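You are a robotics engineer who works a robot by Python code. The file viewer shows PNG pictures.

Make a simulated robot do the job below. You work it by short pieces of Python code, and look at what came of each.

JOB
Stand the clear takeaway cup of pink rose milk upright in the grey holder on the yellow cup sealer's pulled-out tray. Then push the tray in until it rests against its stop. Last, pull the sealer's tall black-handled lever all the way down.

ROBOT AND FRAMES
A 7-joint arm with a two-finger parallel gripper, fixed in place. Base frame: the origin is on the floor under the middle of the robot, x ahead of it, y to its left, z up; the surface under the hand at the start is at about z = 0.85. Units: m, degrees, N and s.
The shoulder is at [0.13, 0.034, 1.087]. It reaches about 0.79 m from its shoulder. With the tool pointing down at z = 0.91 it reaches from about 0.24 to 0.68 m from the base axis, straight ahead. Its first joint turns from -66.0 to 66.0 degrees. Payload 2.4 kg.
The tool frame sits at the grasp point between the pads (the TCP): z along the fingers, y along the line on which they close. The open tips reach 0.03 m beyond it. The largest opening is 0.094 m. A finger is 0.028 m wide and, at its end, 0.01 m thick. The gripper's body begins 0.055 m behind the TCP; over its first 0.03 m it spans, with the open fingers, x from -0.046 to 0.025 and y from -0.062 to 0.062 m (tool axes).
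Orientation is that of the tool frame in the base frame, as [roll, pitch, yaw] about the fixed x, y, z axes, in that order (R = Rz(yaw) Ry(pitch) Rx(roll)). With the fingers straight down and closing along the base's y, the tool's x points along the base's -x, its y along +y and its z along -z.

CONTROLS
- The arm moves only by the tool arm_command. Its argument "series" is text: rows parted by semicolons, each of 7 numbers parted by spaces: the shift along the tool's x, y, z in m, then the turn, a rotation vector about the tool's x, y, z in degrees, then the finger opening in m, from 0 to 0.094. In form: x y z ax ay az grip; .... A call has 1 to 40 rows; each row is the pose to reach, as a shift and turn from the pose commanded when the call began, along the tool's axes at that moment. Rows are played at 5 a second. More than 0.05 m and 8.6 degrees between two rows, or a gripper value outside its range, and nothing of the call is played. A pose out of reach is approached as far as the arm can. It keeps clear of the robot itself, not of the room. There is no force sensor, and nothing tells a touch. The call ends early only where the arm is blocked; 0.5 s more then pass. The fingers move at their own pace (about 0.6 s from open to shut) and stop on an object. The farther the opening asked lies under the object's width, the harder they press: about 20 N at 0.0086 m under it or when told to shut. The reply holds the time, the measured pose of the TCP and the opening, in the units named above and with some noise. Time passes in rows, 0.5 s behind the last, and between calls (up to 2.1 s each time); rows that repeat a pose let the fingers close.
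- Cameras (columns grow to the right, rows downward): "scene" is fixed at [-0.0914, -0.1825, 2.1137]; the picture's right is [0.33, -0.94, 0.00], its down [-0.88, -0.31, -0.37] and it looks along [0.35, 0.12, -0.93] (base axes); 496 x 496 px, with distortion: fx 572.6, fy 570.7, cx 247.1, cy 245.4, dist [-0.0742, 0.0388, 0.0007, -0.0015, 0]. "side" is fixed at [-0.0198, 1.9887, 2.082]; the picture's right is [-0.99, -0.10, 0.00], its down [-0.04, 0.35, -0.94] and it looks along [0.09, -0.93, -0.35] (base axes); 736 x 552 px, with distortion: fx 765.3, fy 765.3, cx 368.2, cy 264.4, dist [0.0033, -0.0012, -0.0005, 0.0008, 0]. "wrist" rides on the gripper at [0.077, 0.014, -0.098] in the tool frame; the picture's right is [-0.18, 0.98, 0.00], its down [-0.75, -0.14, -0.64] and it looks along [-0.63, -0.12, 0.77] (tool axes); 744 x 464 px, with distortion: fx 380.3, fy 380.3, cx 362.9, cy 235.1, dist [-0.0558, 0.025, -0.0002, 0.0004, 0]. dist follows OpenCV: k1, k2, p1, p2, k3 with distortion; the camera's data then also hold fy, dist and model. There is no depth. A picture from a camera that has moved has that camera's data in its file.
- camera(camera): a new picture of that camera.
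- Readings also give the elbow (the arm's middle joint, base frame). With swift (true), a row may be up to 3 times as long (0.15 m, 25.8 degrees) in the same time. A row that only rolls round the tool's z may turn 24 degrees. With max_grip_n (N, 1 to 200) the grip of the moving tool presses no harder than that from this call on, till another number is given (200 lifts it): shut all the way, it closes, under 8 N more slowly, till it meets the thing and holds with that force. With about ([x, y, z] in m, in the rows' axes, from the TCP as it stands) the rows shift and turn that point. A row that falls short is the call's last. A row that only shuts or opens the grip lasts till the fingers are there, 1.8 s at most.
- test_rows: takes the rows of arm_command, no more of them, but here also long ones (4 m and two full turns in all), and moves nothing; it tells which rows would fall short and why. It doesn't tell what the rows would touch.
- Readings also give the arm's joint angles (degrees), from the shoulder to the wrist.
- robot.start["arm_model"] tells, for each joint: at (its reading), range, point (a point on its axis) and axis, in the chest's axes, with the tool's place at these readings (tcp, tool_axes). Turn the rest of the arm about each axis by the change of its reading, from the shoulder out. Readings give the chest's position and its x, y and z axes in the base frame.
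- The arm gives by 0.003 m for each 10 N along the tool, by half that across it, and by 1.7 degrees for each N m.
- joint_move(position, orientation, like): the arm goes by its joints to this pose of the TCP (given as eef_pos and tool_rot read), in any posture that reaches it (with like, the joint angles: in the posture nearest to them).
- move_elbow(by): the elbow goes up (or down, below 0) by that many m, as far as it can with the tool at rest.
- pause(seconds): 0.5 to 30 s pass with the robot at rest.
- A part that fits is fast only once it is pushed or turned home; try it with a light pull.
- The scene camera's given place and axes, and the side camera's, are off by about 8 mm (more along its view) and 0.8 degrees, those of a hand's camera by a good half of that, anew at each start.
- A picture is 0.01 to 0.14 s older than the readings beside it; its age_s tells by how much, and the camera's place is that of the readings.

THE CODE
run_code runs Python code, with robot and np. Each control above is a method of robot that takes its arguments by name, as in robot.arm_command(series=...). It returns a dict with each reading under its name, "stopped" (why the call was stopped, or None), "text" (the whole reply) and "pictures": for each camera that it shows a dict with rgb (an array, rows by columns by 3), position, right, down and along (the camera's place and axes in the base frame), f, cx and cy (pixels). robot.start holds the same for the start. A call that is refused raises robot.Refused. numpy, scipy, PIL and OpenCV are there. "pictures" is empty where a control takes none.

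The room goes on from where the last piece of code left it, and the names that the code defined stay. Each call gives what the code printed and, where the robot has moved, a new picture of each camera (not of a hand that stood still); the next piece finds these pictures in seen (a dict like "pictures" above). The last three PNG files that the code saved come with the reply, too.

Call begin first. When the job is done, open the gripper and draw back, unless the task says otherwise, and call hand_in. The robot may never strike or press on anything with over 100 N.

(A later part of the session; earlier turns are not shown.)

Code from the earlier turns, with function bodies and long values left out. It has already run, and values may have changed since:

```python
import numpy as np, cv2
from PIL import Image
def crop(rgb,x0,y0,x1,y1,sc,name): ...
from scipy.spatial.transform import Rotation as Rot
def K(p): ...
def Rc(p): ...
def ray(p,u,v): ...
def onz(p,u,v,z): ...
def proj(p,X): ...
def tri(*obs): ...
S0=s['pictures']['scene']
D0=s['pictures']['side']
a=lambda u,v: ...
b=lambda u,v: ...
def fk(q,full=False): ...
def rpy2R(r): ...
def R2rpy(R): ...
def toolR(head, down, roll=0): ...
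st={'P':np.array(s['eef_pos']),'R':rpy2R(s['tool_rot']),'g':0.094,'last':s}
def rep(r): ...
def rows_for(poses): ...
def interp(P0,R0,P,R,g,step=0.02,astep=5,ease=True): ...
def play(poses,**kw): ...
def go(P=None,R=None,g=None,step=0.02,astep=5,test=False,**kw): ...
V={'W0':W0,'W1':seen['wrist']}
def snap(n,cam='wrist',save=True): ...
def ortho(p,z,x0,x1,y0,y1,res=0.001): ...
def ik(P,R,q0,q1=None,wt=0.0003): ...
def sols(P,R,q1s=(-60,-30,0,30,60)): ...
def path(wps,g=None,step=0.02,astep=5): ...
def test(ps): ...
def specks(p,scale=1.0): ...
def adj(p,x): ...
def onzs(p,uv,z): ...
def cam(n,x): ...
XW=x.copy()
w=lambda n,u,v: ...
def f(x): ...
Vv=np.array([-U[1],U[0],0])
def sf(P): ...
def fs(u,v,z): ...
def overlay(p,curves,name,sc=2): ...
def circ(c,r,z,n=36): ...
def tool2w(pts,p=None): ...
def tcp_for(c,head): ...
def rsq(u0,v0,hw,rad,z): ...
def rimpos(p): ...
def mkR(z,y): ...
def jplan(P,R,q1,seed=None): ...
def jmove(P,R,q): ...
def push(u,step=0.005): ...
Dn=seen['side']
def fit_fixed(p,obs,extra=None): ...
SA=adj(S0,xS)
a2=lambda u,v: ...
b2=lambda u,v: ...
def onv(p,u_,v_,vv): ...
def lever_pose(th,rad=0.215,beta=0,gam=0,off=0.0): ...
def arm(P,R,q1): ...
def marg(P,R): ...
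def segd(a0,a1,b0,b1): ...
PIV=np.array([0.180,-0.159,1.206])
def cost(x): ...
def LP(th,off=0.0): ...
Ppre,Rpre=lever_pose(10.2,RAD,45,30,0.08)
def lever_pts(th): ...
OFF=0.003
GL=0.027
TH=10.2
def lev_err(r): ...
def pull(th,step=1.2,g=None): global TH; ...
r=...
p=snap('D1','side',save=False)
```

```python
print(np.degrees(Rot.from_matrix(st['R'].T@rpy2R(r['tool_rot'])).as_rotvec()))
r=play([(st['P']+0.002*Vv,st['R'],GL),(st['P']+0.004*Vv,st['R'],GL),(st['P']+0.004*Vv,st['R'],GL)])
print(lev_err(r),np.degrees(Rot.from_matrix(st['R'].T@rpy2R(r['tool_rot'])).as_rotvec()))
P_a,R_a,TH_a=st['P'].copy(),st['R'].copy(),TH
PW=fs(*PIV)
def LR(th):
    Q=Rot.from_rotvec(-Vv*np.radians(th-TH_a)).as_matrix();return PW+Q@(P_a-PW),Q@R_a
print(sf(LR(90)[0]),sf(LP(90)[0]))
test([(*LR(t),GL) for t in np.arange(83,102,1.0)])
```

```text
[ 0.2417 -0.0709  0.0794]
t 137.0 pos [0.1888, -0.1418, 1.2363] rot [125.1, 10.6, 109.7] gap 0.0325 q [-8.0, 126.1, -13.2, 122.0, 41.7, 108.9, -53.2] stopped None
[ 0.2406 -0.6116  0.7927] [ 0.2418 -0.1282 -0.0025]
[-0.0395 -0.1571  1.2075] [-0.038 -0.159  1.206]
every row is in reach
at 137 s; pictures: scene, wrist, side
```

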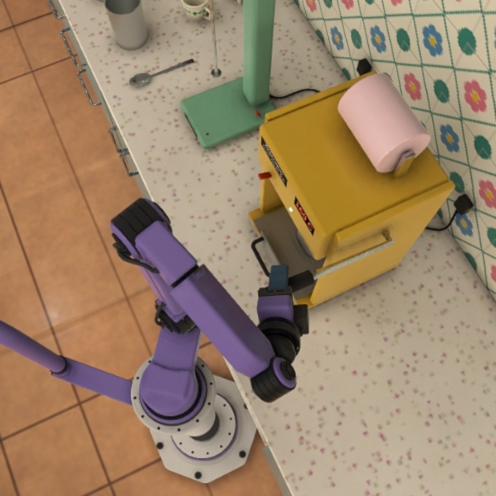

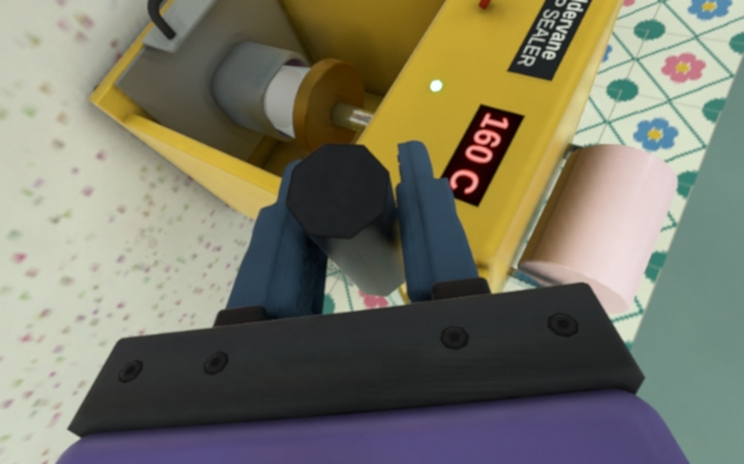

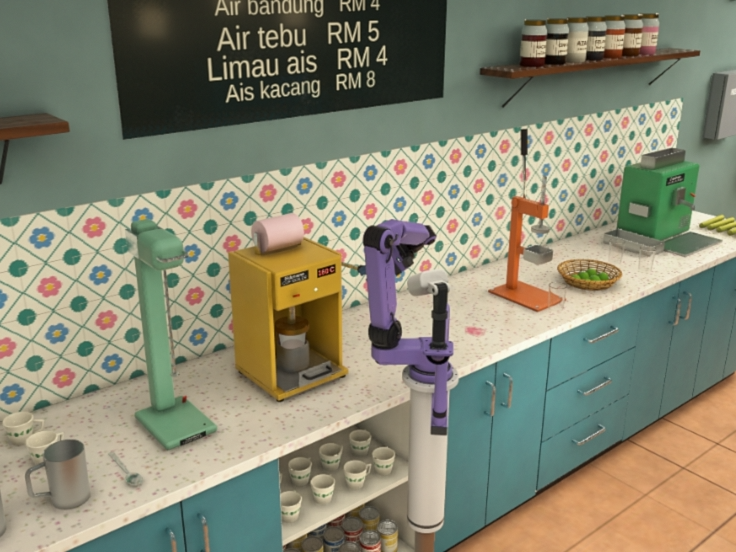

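```python
def pull2(th):
    global TH
    n=max(1,int(np.ceil(abs(th-TH)/0.7)));ps=[(*LR(t),GL) for t in np.linspace(TH,th,n+1)[1:]]
    ps.append(ps[-1]);r=play(ps);TH=th;e=lev_err(r);print('   th %.1f'%th,'lag/axial/side mm',e.round(1),'gap',r['finger_gap']);return r,e
for th in np.arange(83.2,100,0.7):
    r,e=pull2(float(th))
    if e[0]>2.8 or np.abs(e[1:]).max()>4 or r['stopped'] or r['finger_gap']>0.035: break
p=snap('L6',save=False);overlay(adj(p,XW[:6]),[lever_pts(TH)],'a.png')
p=snap('D1','side',save=False);crop(p['rgb'],260,250,380,400,7,'b.png')
```

```text
t 137.7 pos [0.1885, -0.1437, 1.2357] rot [124.7, 10.8, 109.5] gap 0.0327 q [-7.9, 126.4, -13.2, 122.4, 41.9, 108.9, -53.5] stopped None
   th 83.2 lag/axial/side mm [ 2.5 -1.8 -0.8] gap 0.0327
t 138.4 pos [0.1877, -0.1431, 1.2308] rot [124.4, 11.6, 109.2] gap 0.0327 q [-4.8, 124.9, -14.3, 124.4, 41.3, 109.2, -55.9] stopped None
   th 83.9 lag/axial/side mm [ 0.1 -1.4 -0.9] gap 0.0327
t 139.2 pos [0.1873, -0.1414, 1.2287] rot [124.0, 12.3, 109.2] gap 0.0327 q [-4.9, 125.3, -14.1, 125.2, 41.4, 108.8, -57.2] stopped None
   th 84.6 lag/axial/side mm [ 0.6 -0.2  0. ] gap 0.0327
t 139.8 pos [0.187, -0.1425, 1.227] rot [123.6, 12.8, 109.3] gap 0.0327 q [-4.9, 125.7, -14.0, 125.8, 41.5, 108.5, -58.3] stopped None
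   th 85.3 lag/axial/side mm [ 1.6 -0.9 -1. ] gap 0.0327
t 140.5 pos [0.187, -0.1425, 1.2269] rot [123.5, 13.3, 109.1] gap 0.0326 q [-4.9, 125.9, -13.9, 126.0, 41.7, 108.5, -58.9] stopped None
   th 86.0 lag/axial/side mm [ 4.2 -1.  -1. ] gap 0.0326
at 141 s; pictures: scene, wrist, side, a.png, b.png
```

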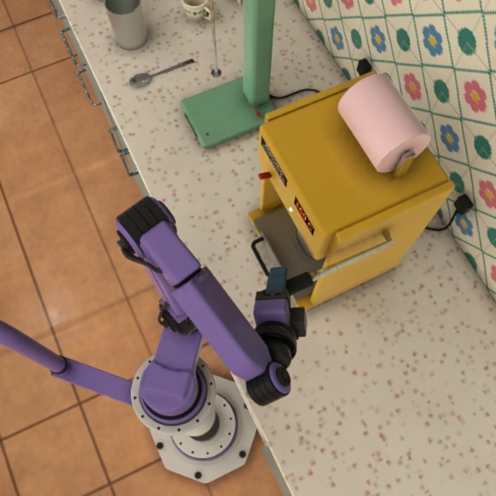

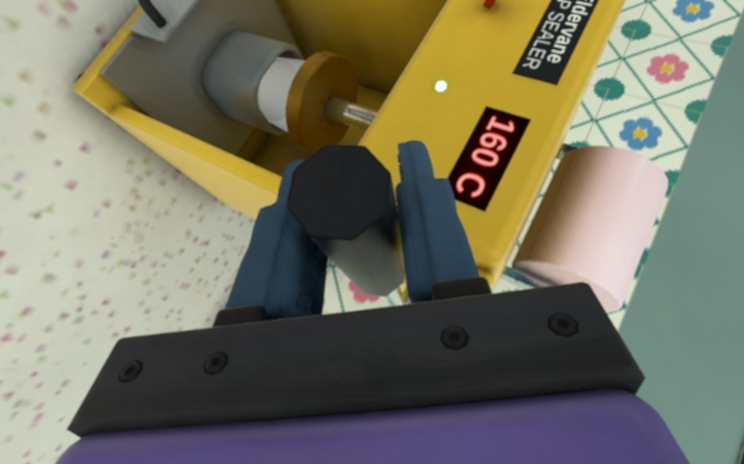

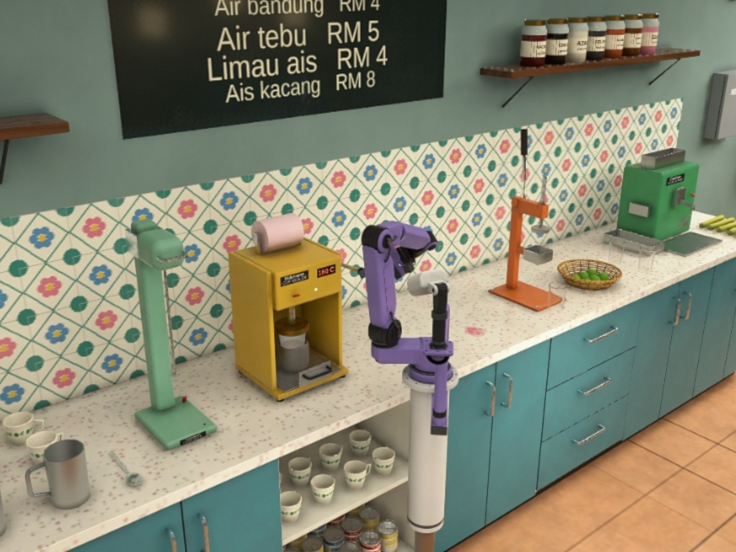

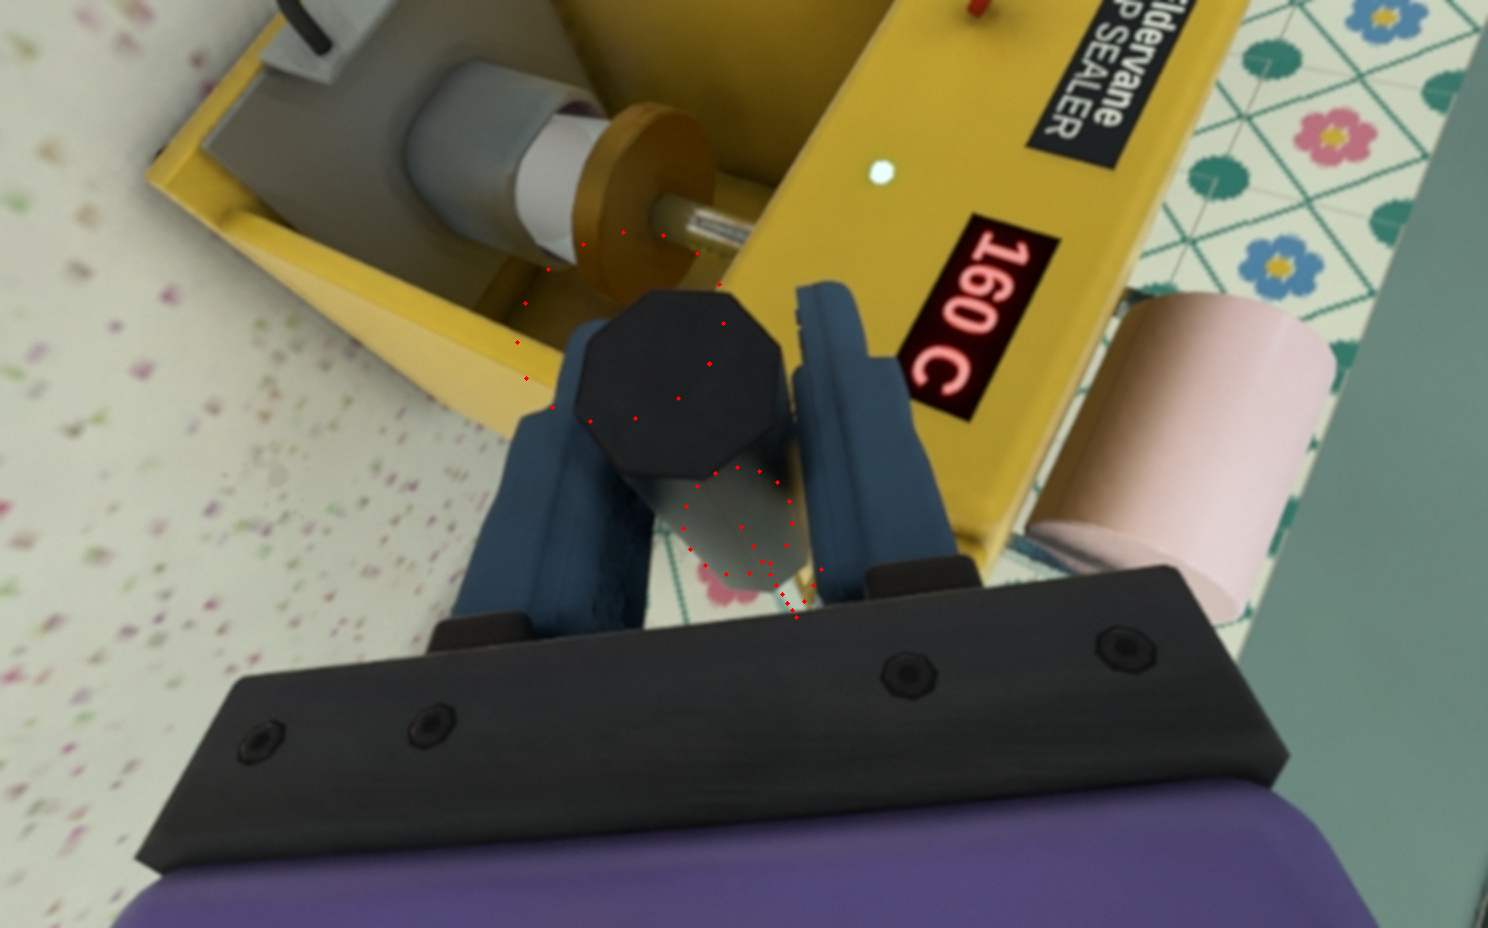

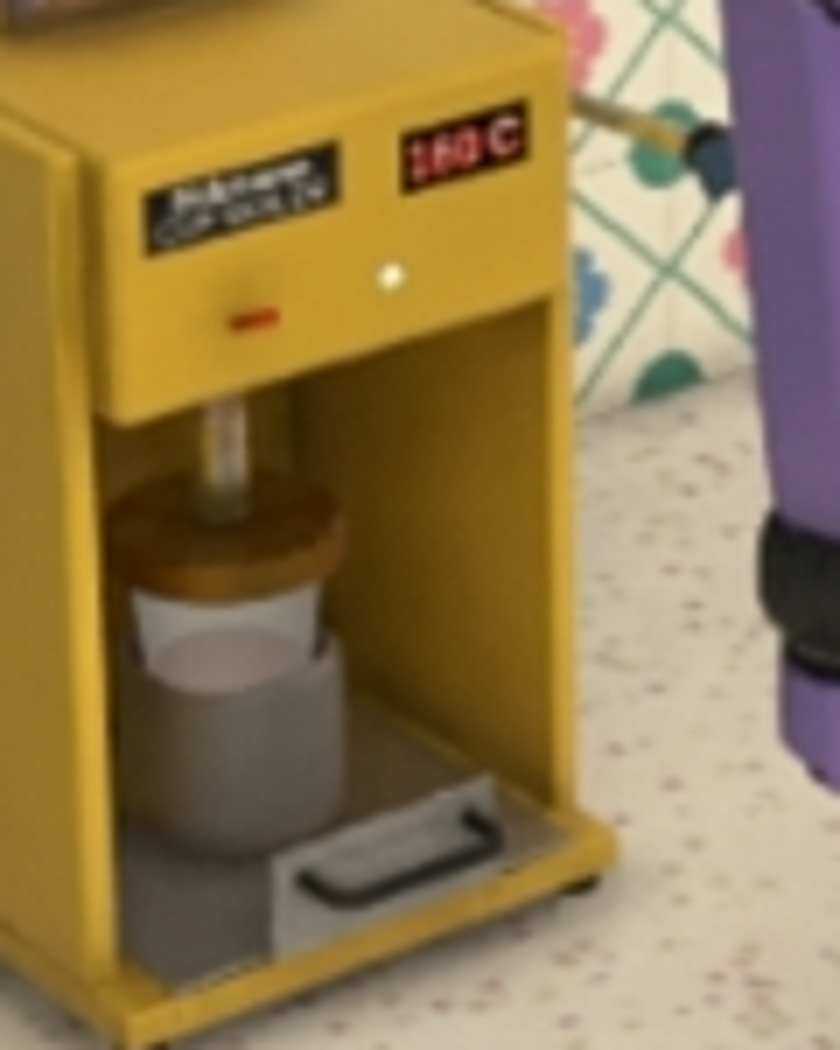

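```python
p=adj(V['L6'],XW[:6]);Hc=fs(0.171,0,0)
im=np.clip(p['rgb'].astype(float)*1.7,0,255).astype(np.uint8);sc=6
x0,y0,x1,y1=190,15,400,170
big=cv2.resize(im[y0:y1,x0:x1],None,fx=sc,fy=sc,interpolation=cv2.INTER_CUBIC).copy()
for c,col in [(circ(Hc,0.0475,1.0185,48),(255,0,0)),(circ(Hc,0.055,1.021,48),(0,255,0)),(circ(Hc,0.055,1.041,48),(0,128,255)),(rsq(0.171,0,0.044,0.03,0.970),(255,0,255))]:
    for u,v in proj(p,c): cv2.circle(big,(int((u+.5-x0)*sc),int((v+.5-y0)*sc)),2,col,-1)
Image.fromarray(big).save('a.png')
```

```text
at 141 s; pictures: a.png
```

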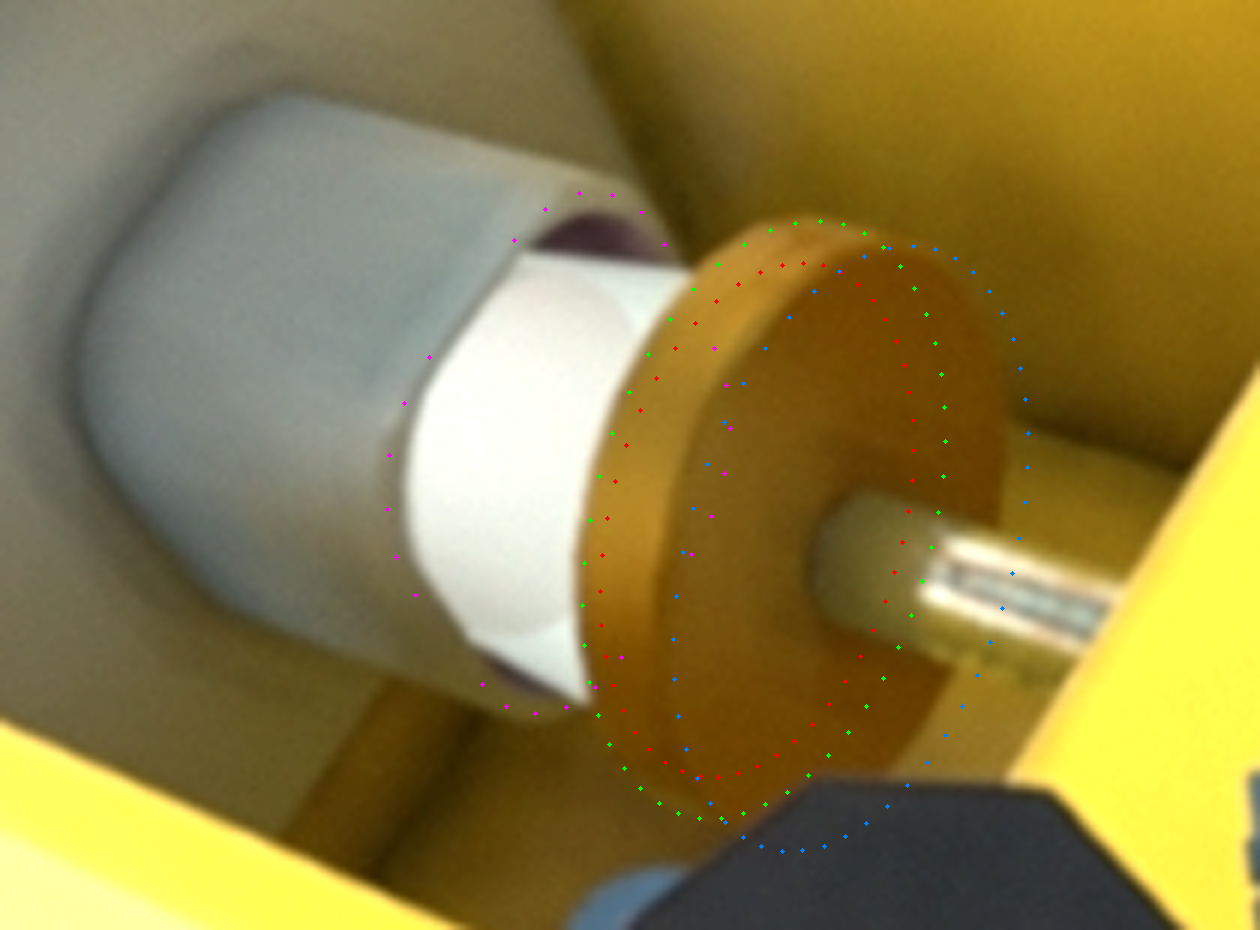

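```python
r=robot.pause(seconds=1.5);rep(r);print(lev_err(r))
snap('E0',save=False);snap('S_E0','scene',save=False)
r,e=pull2(85.3)
r=play([(st['P'],st['R'],0.042)]*4)
r=robot.pause(seconds=1.0);rep(r)
snap('E1',save=False);snap('S_E1','scene',save=False)
Image.fromarray(np.hstack([cv2.resize(V[n]['rgb'][0:320,180:500],None,fx=2,fy=2,interpolation=cv2.INTER_CUBIC) for n in('E0','E1')])).save('a.png')
```

```text
t 142.0 pos [0.187, -0.1425, 1.2269] rot [123.5, 13.3, 109.2] gap 0.0326 q [-4.9, 125.9, -13.9, 126.0, 41.7, 108.5, -58.9] stopped None
[ 4.1712 -1.0109 -0.9773]
t 142.7 pos [0.1869, -0.1424, 1.227] rot [123.7, 13.0, 109.4] gap 0.0322 q [-4.9, 125.7, -14.0, 125.8, 41.5, 108.5, -58.4] stopped None
   th 85.3 lag/axial/side mm [ 1.6 -0.8 -1. ] gap 0.0322
t 144.1 pos [0.1863, -0.1411, 1.2258] rot [123.8, 12.9, 109.4] gap 0.0433 q [-4.9, 125.8, -14.1, 126.0, 41.3, 108.5, -58.5] stopped None
t 145.1 pos [0.1864, -0.1409, 1.2259] rot [123.8, 12.9, 109.4] gap 0.0432 q [-4.9, 125.8, -14.1, 126.0, 41.3, 108.5, -58.4] stopped None
at 145 s; pictures: scene, wrist, side, a.png
```

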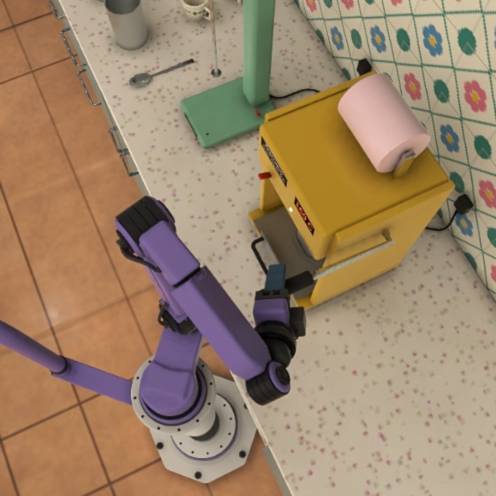

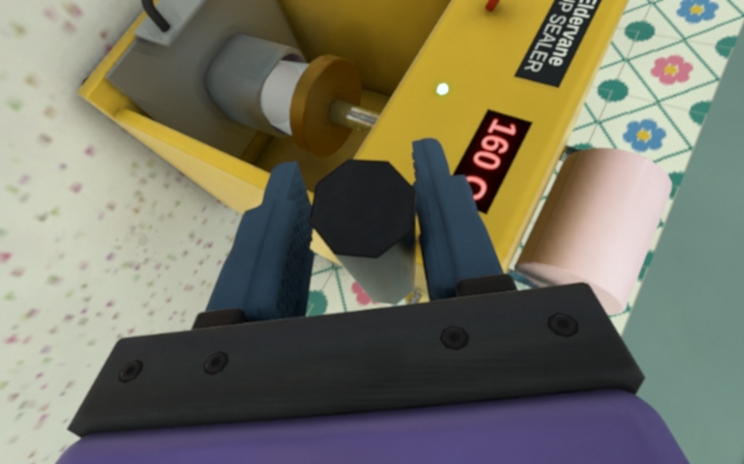

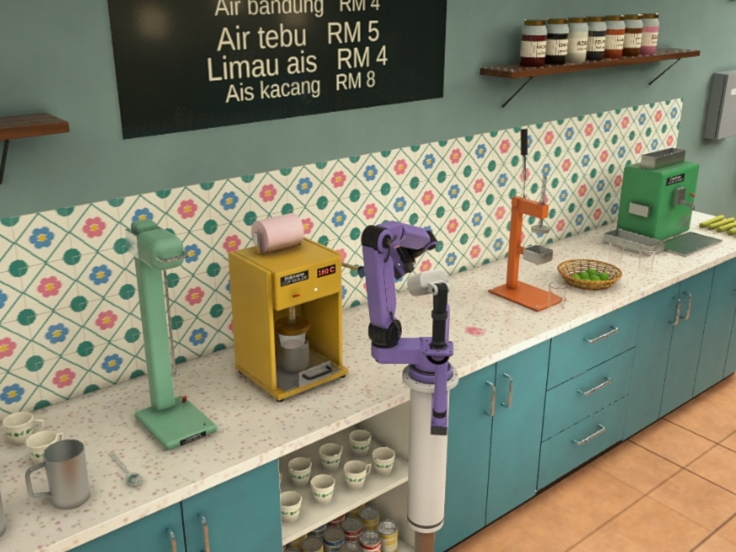

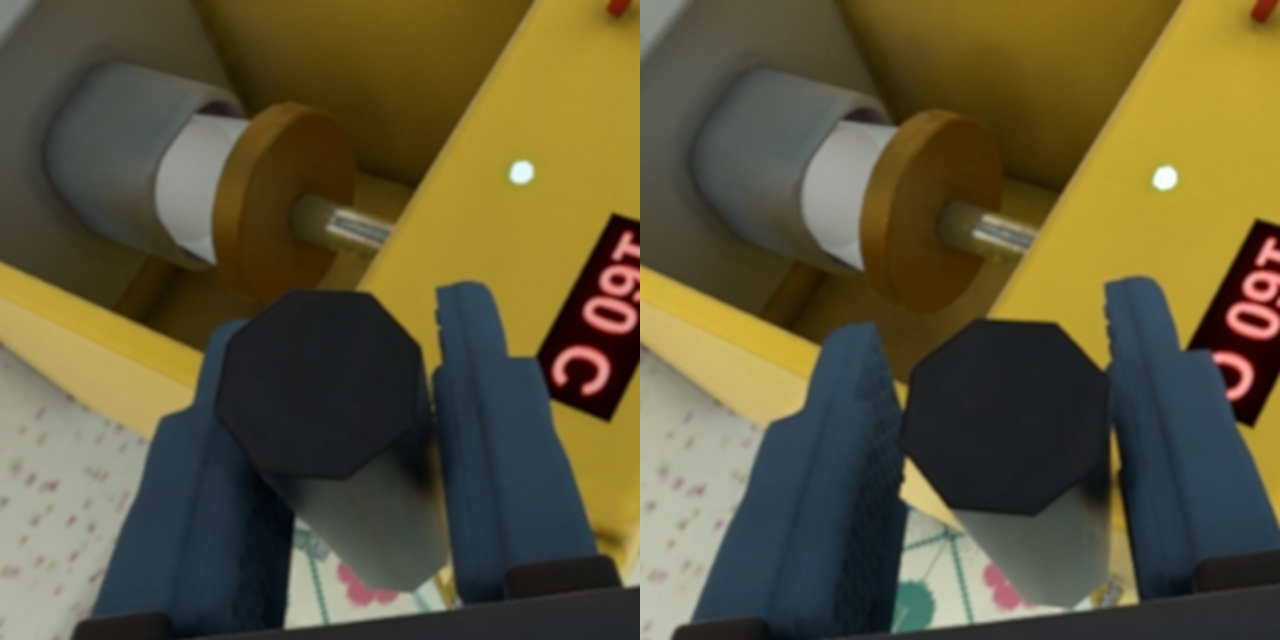

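```python
GL=0.042
r=play(path([LP(80,OFF)],g=GL,step=0.004,astep=1.5));TH=80.0
for th in(72,62,52):
    r,e=pull(th,1.2)
    if np.abs(e).max()>4 or r['stopped']: break
    if th==72: snap('U0')
p=snap('D1','side',save=False);crop(p['rgb'],260,250,380,400,7,'b.png')
```

```text
t 147.1 pos [0.1875, -0.1446, 1.2452] rot [126.4, 10.3, 108.4] gap 0.0438 q [-4.2, 123.7, -15.8, 121.3, 41.3, 110.6, -51.0] stopped None
t 148.7 pos [0.1906, -0.1507, 1.2761] rot [129.5, 7.7, 102.8] gap 0.0427 q [-2.8, 121.3, -19.4, 115.7, 43.2, 112.0, -38.6] stopped None
   th 72 lag/axial/side mm [ 0.7  0.7 -0.5] gap 0.0427
t 150.8 pos [0.2019, -0.1606, 1.3103] rot [131.1, 2.2, 94.8] gap 0.0427 q [-1.0, 116.3, -20.6, 108.1, 46.1, 112.7, -20.5] stopped None
   th 62 lag/axial/side mm [-0.1  0.2  0.4] gap 0.0427
t 153.2 pos [0.2162, -0.1767, 1.3414] rot [130.5, -10.4, 84.8] gap 0.0428 q [0.7, 110.1, -18.2, 100.2, 49.9, 113.8, 3.9] stopped None
   th 52 lag/axial/side mm [-0.2 -0.9 -0.7] gap 0.0428
at 153 s; pictures: scene, wrist, side, U0.png, b.png
```

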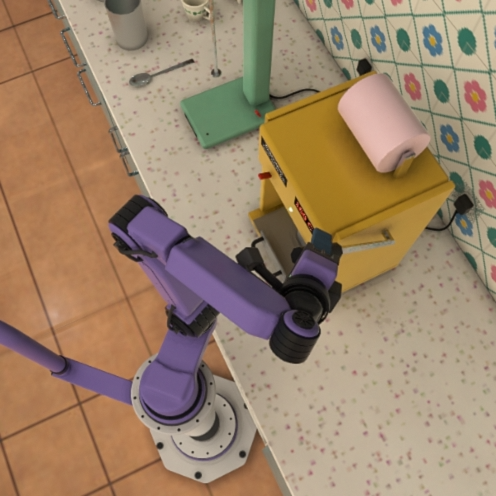

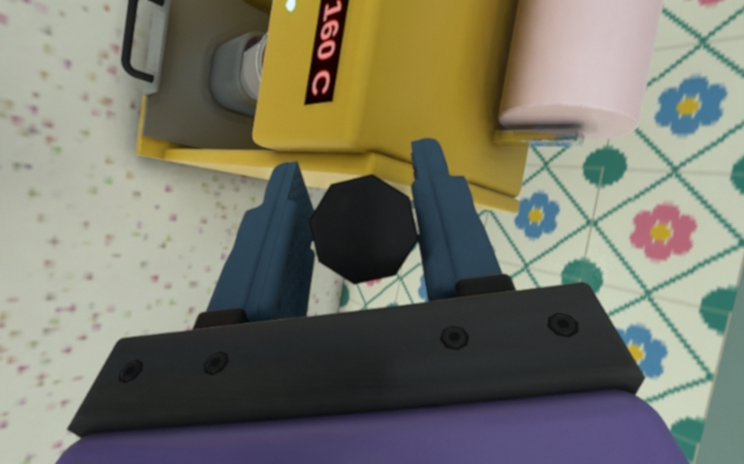

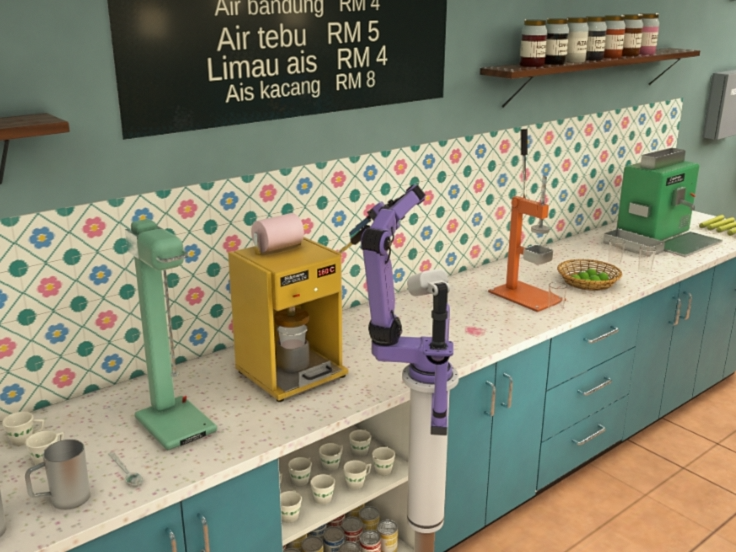

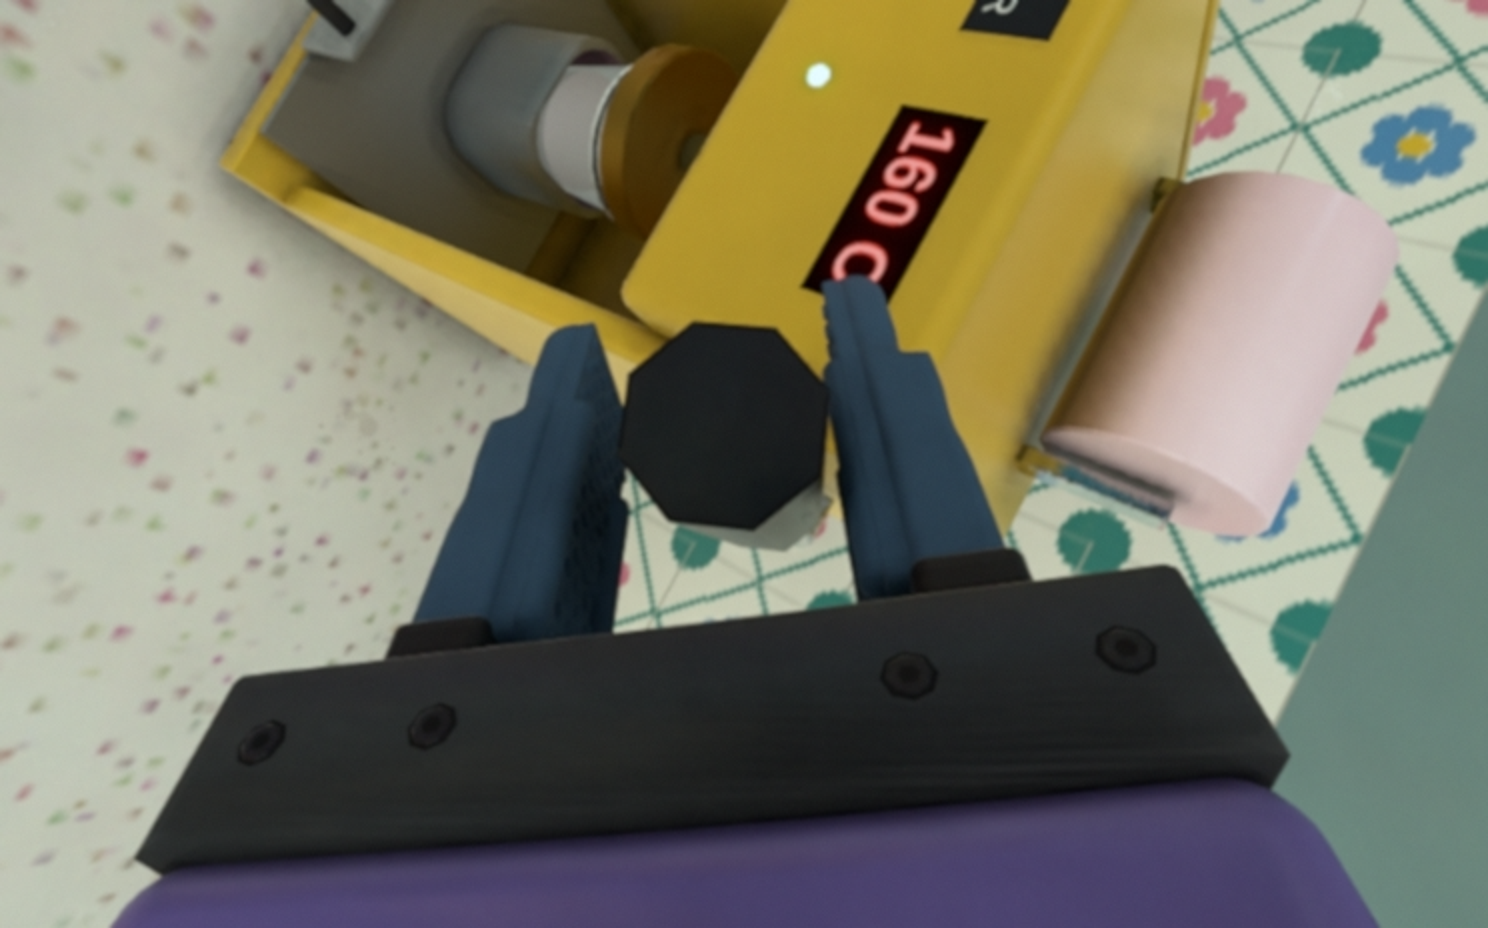

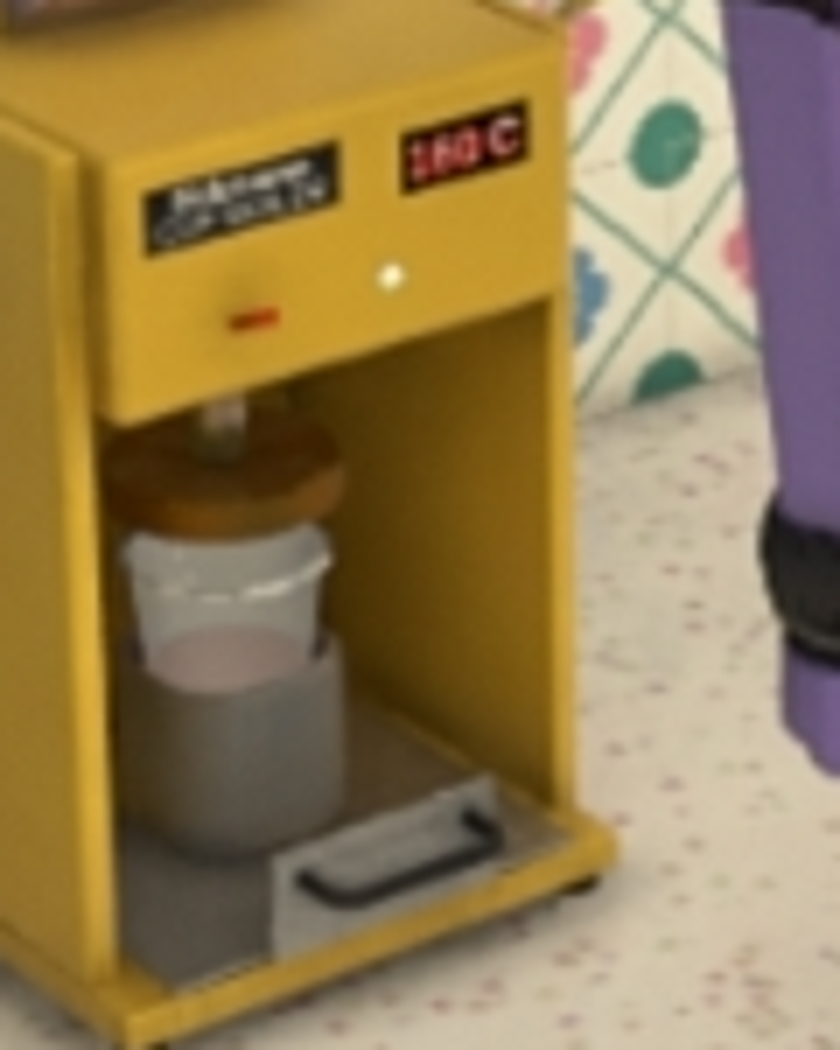

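```python
ok=test([(*LP(t,OFF),GL) for t in np.arange(50.5,10,-1.5)])
if ok:
    for th in(44,35,25,17,11):
        r,e=pull(th,1.2)
        if np.abs(e).max()>4 or r['stopped']: break
p=snap('U1',save=False);overlay(adj(p,XW[:6]),[lever_pts(10.2)],'a.png')
```

```text
every row is in reach
t 155.1 pos [0.2316, -0.1912, 1.3658] rot [130.8, -23.9, 75.7] gap 0.0427 q [1.7, 105.4, -15.1, 94.7, 54.4, 113.7, 25.7] stopped None
   th 44 lag/axial/side mm [ 1.8 -0.1  0.1] gap 0.0427
t 157.0 pos [0.2487, -0.2089, 1.3861] rot [134.6, -37.1, 64.1] gap 0.0425 q [2.2, 100.2, -11.6, 88.6, 58.2, 111.6, 48.3] stopped None
   th 35 lag/axial/side mm [-0.4  0.1 -0.2] gap 0.0425
t 159.4 pos [0.2723, -0.2328, 1.4058] rot [144.0, -47.4, 50.5] gap 0.0425 q [2.8, 93.4, -6.4, 79.9, 59.9, 108.8, 69.4] stopped None
   th 25 lag/axial/side mm [ 0.5  0.4 -0.3] gap 0.0425
t 161.3 pos [0.293, -0.2522, 1.4169] rot [153.9, -53.4, 38.8] gap 0.0425 q [3.7, 87.8, -1.3, 72.8, 60.9, 107.1, 83.4] stopped None
   th 17 lag/axial/side mm [0.4 0.7 0.7] gap 0.0425
t 162.6 pos [0.3073, -0.2677, 1.4222] rot [162.8, -56.4, 28.9] gap 0.0425 q [4.7, 83.8, 2.3, 67.9, 61.2, 105.9, 92.6] stopped None
   th 11 lag/axial/side mm [-0.7  0.8 -0. ] gap 0.0425
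at 163 s; pictures: scene, wrist, side, a.png
```

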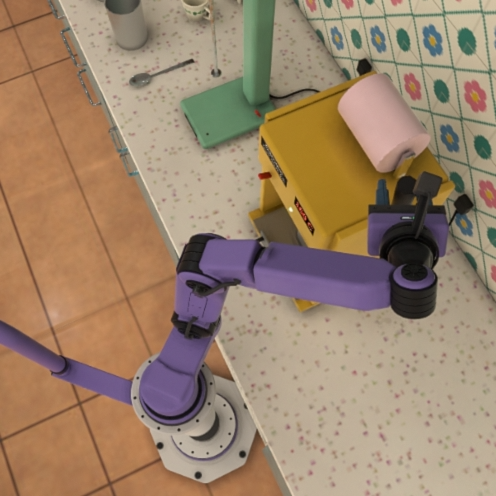

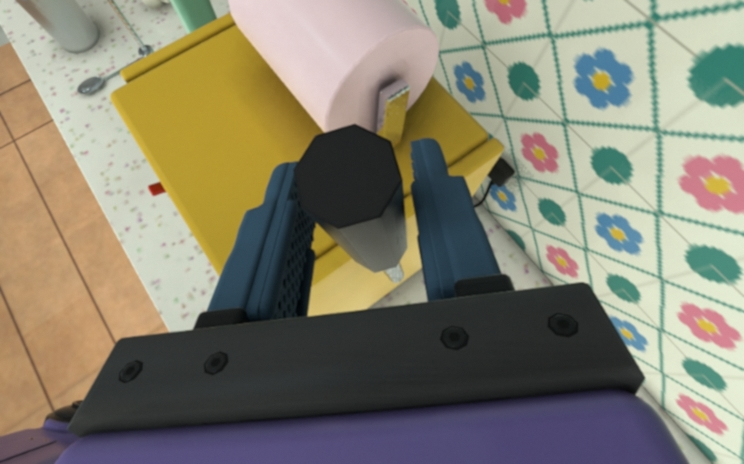

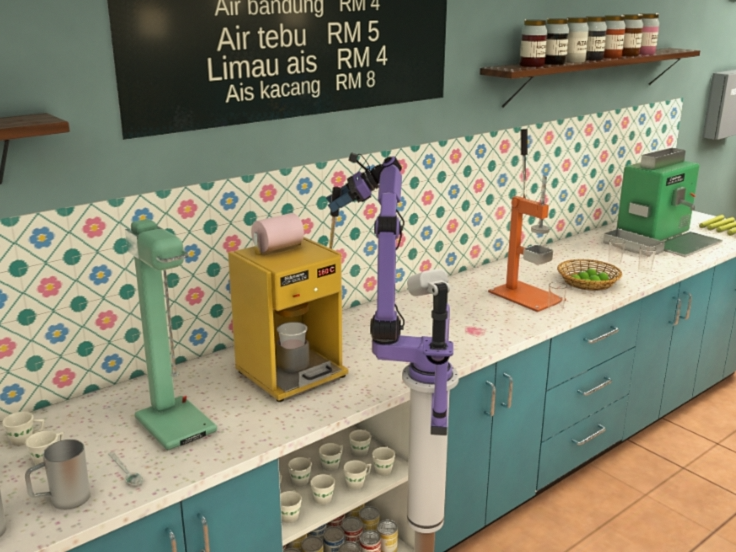

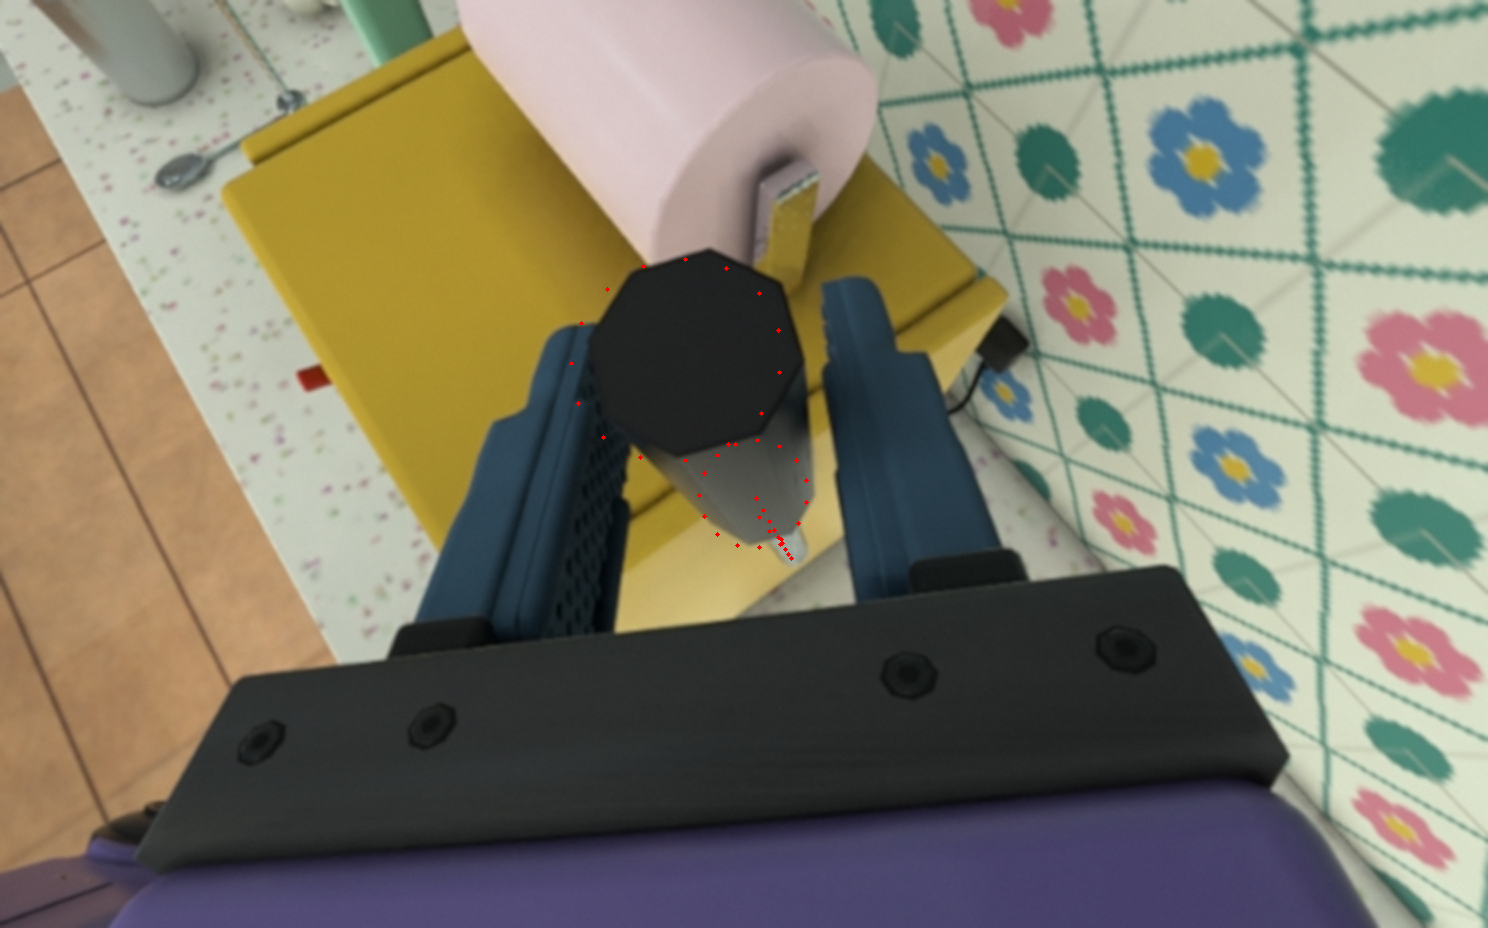

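```python
r=play([(st['P'],st['R'],0.094)]*3)
ps=path([(Ppre,Rpre),(fs(0.04,-0.28,1.36),toolR(0,35))],step=0.015,astep=4)
if test(ps): r=play(ps)
def avg(n=4): return np.mean([robot.camera(camera='side')['pictures']['side']['rgb'].astype(float) for _ in range(n)],0)
A=avg()
t=[cv2.resize(np.clip(im[295:400,260:350]*1.4,0,255).astype(np.uint8),None,fx=8,fy=8,interpolation=cv2.INTER_CUBIC) for im in(Dn['rgb'].astype(float),A)]
Image.fromarray(np.hstack(t)).save('a.png')
```

```text
t 164.0 pos [0.3072, -0.2678, 1.4222] rot [162.7, -56.4, 28.9] gap 0.0941 q [4.6, 83.8, 2.3, 67.9, 61.2, 105.8, 92.6] stopped None
every row is in reach
t 168.1 pos [0.1545, -0.2831, 1.3606] rot [179.8, -54.9, 0.5] gap 0.0941 q [-11.8, 125.7, 10.7, 69.4, 55.8, 115.3, 84.1] stopped None
at 168 s; pictures: scene, wrist, side, a.png
```

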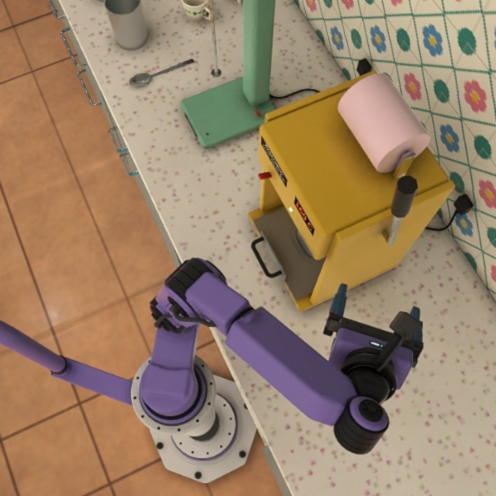

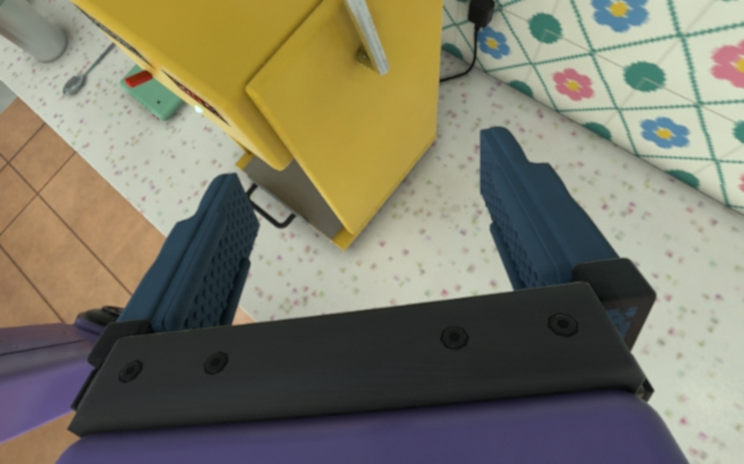

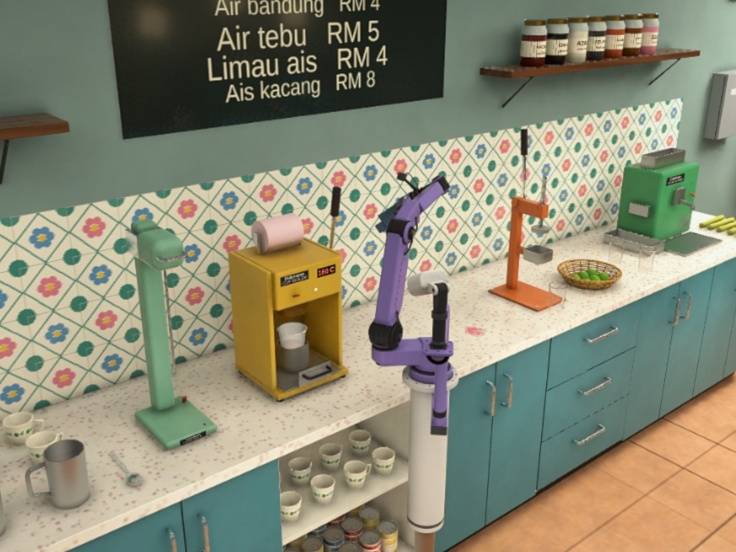

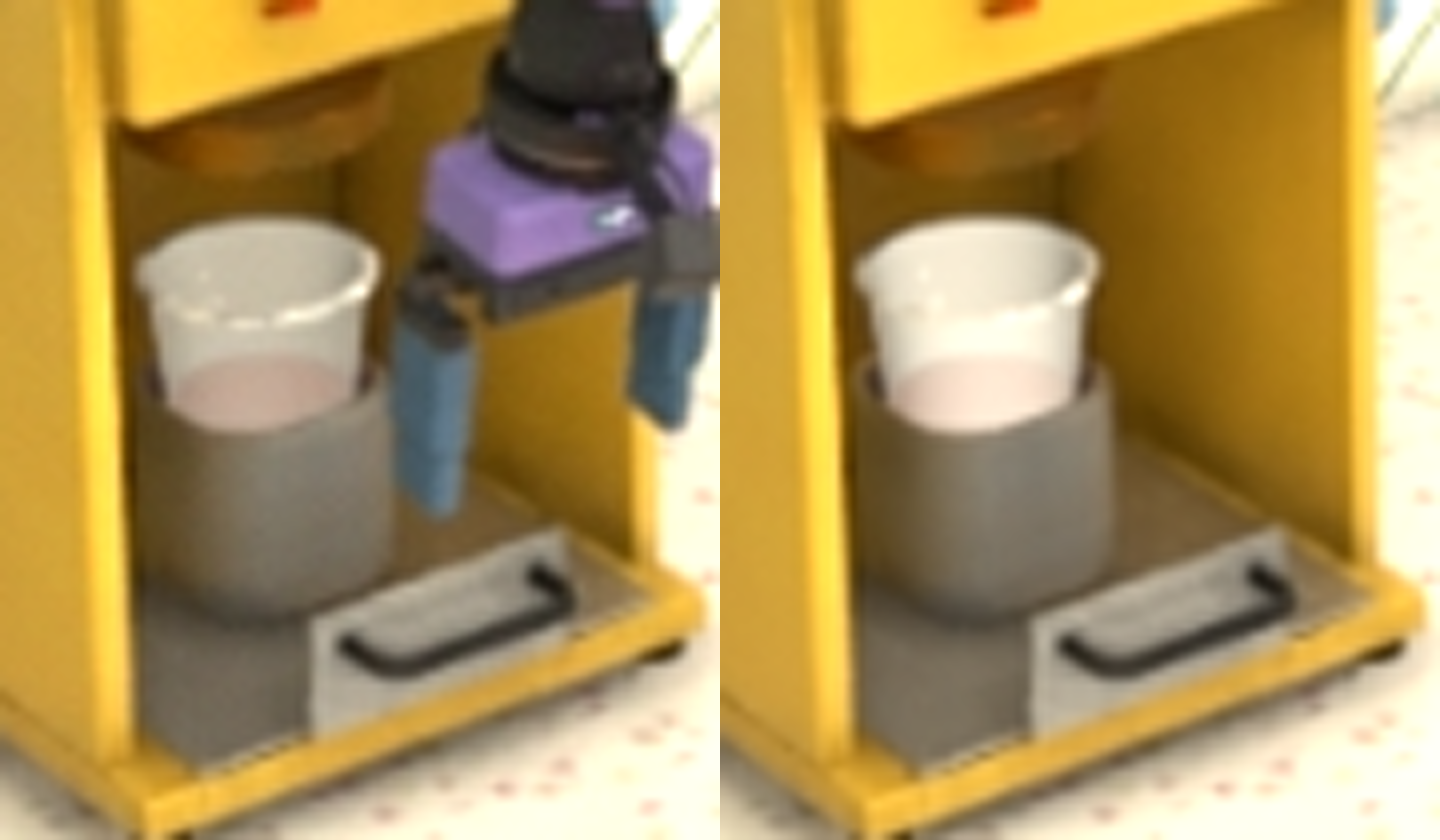

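```python
p=V['S_E0'];sc=10;x0,y0,x1,y1=280,220,410,300
big=cv2.resize(p['rgb'][y0:y1,x0:x1],None,fx=sc,fy=sc,interpolation=cv2.INTER_CUBIC).copy()
for th,col in((80,(0,255,0)),(85,(255,0,0)),(90,(0,0,255))):
    t=np.radians(th);pts=[fs(*(PIV+r_*np.array([-np.sin(t),0,np.cos(t)]))) for r_ in np.linspace(0,0.17,18)]
    for u,v in proj(SA,pts): cv2.circle(big,(int((u+.5-x0)*sc),int((v+.5-y0)*sc)),2,col,-1)
Image.fromarray(big).save('a.png')
d1=np.abs(seen['scene']['rgb'].astype(int)-S0['rgb']).max(2);d2=np.abs(seen['side']['rgb'].astype(int)-D0['rgb']).max(2)
o=np.zeros((552,496+736),np.uint8);o[:496,:496]=np.clip(d1*3,0,255);o[:,496:]=np.clip(d2*3,0,255);Image.fromarray(o).save('b.png')
```

```text
at 168 s; pictures: a.png, b.png
```

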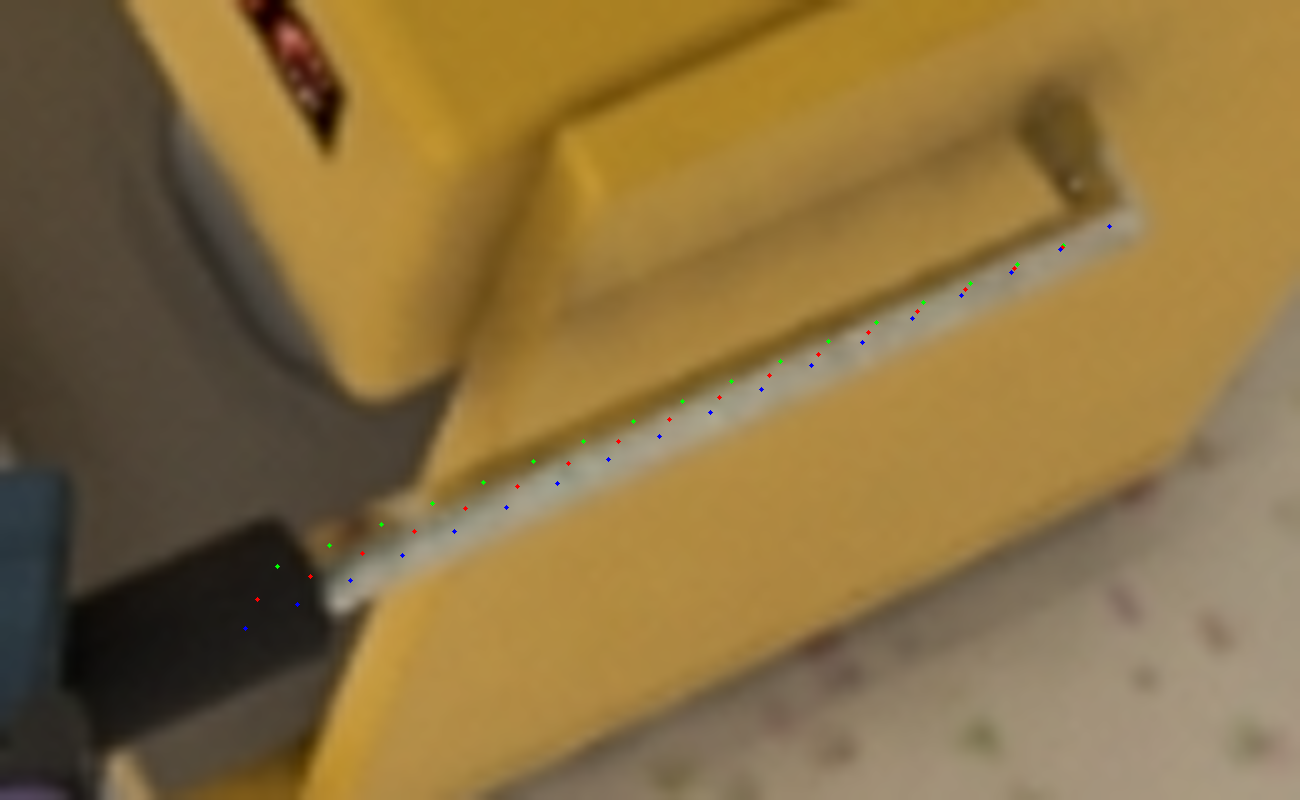

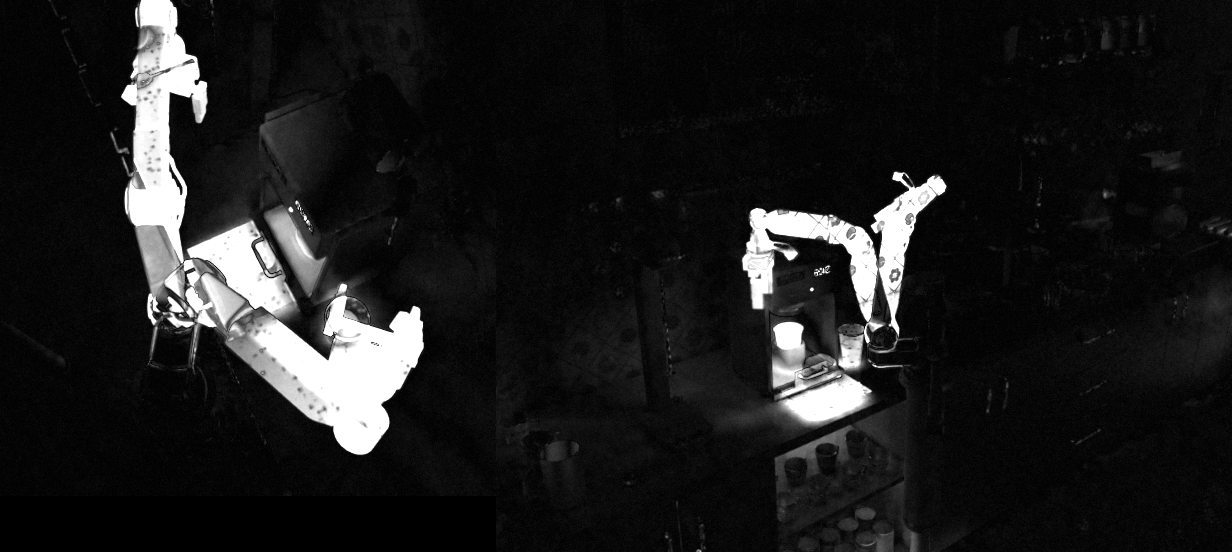

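Request:
hand_in()

```text
Handed in.
```

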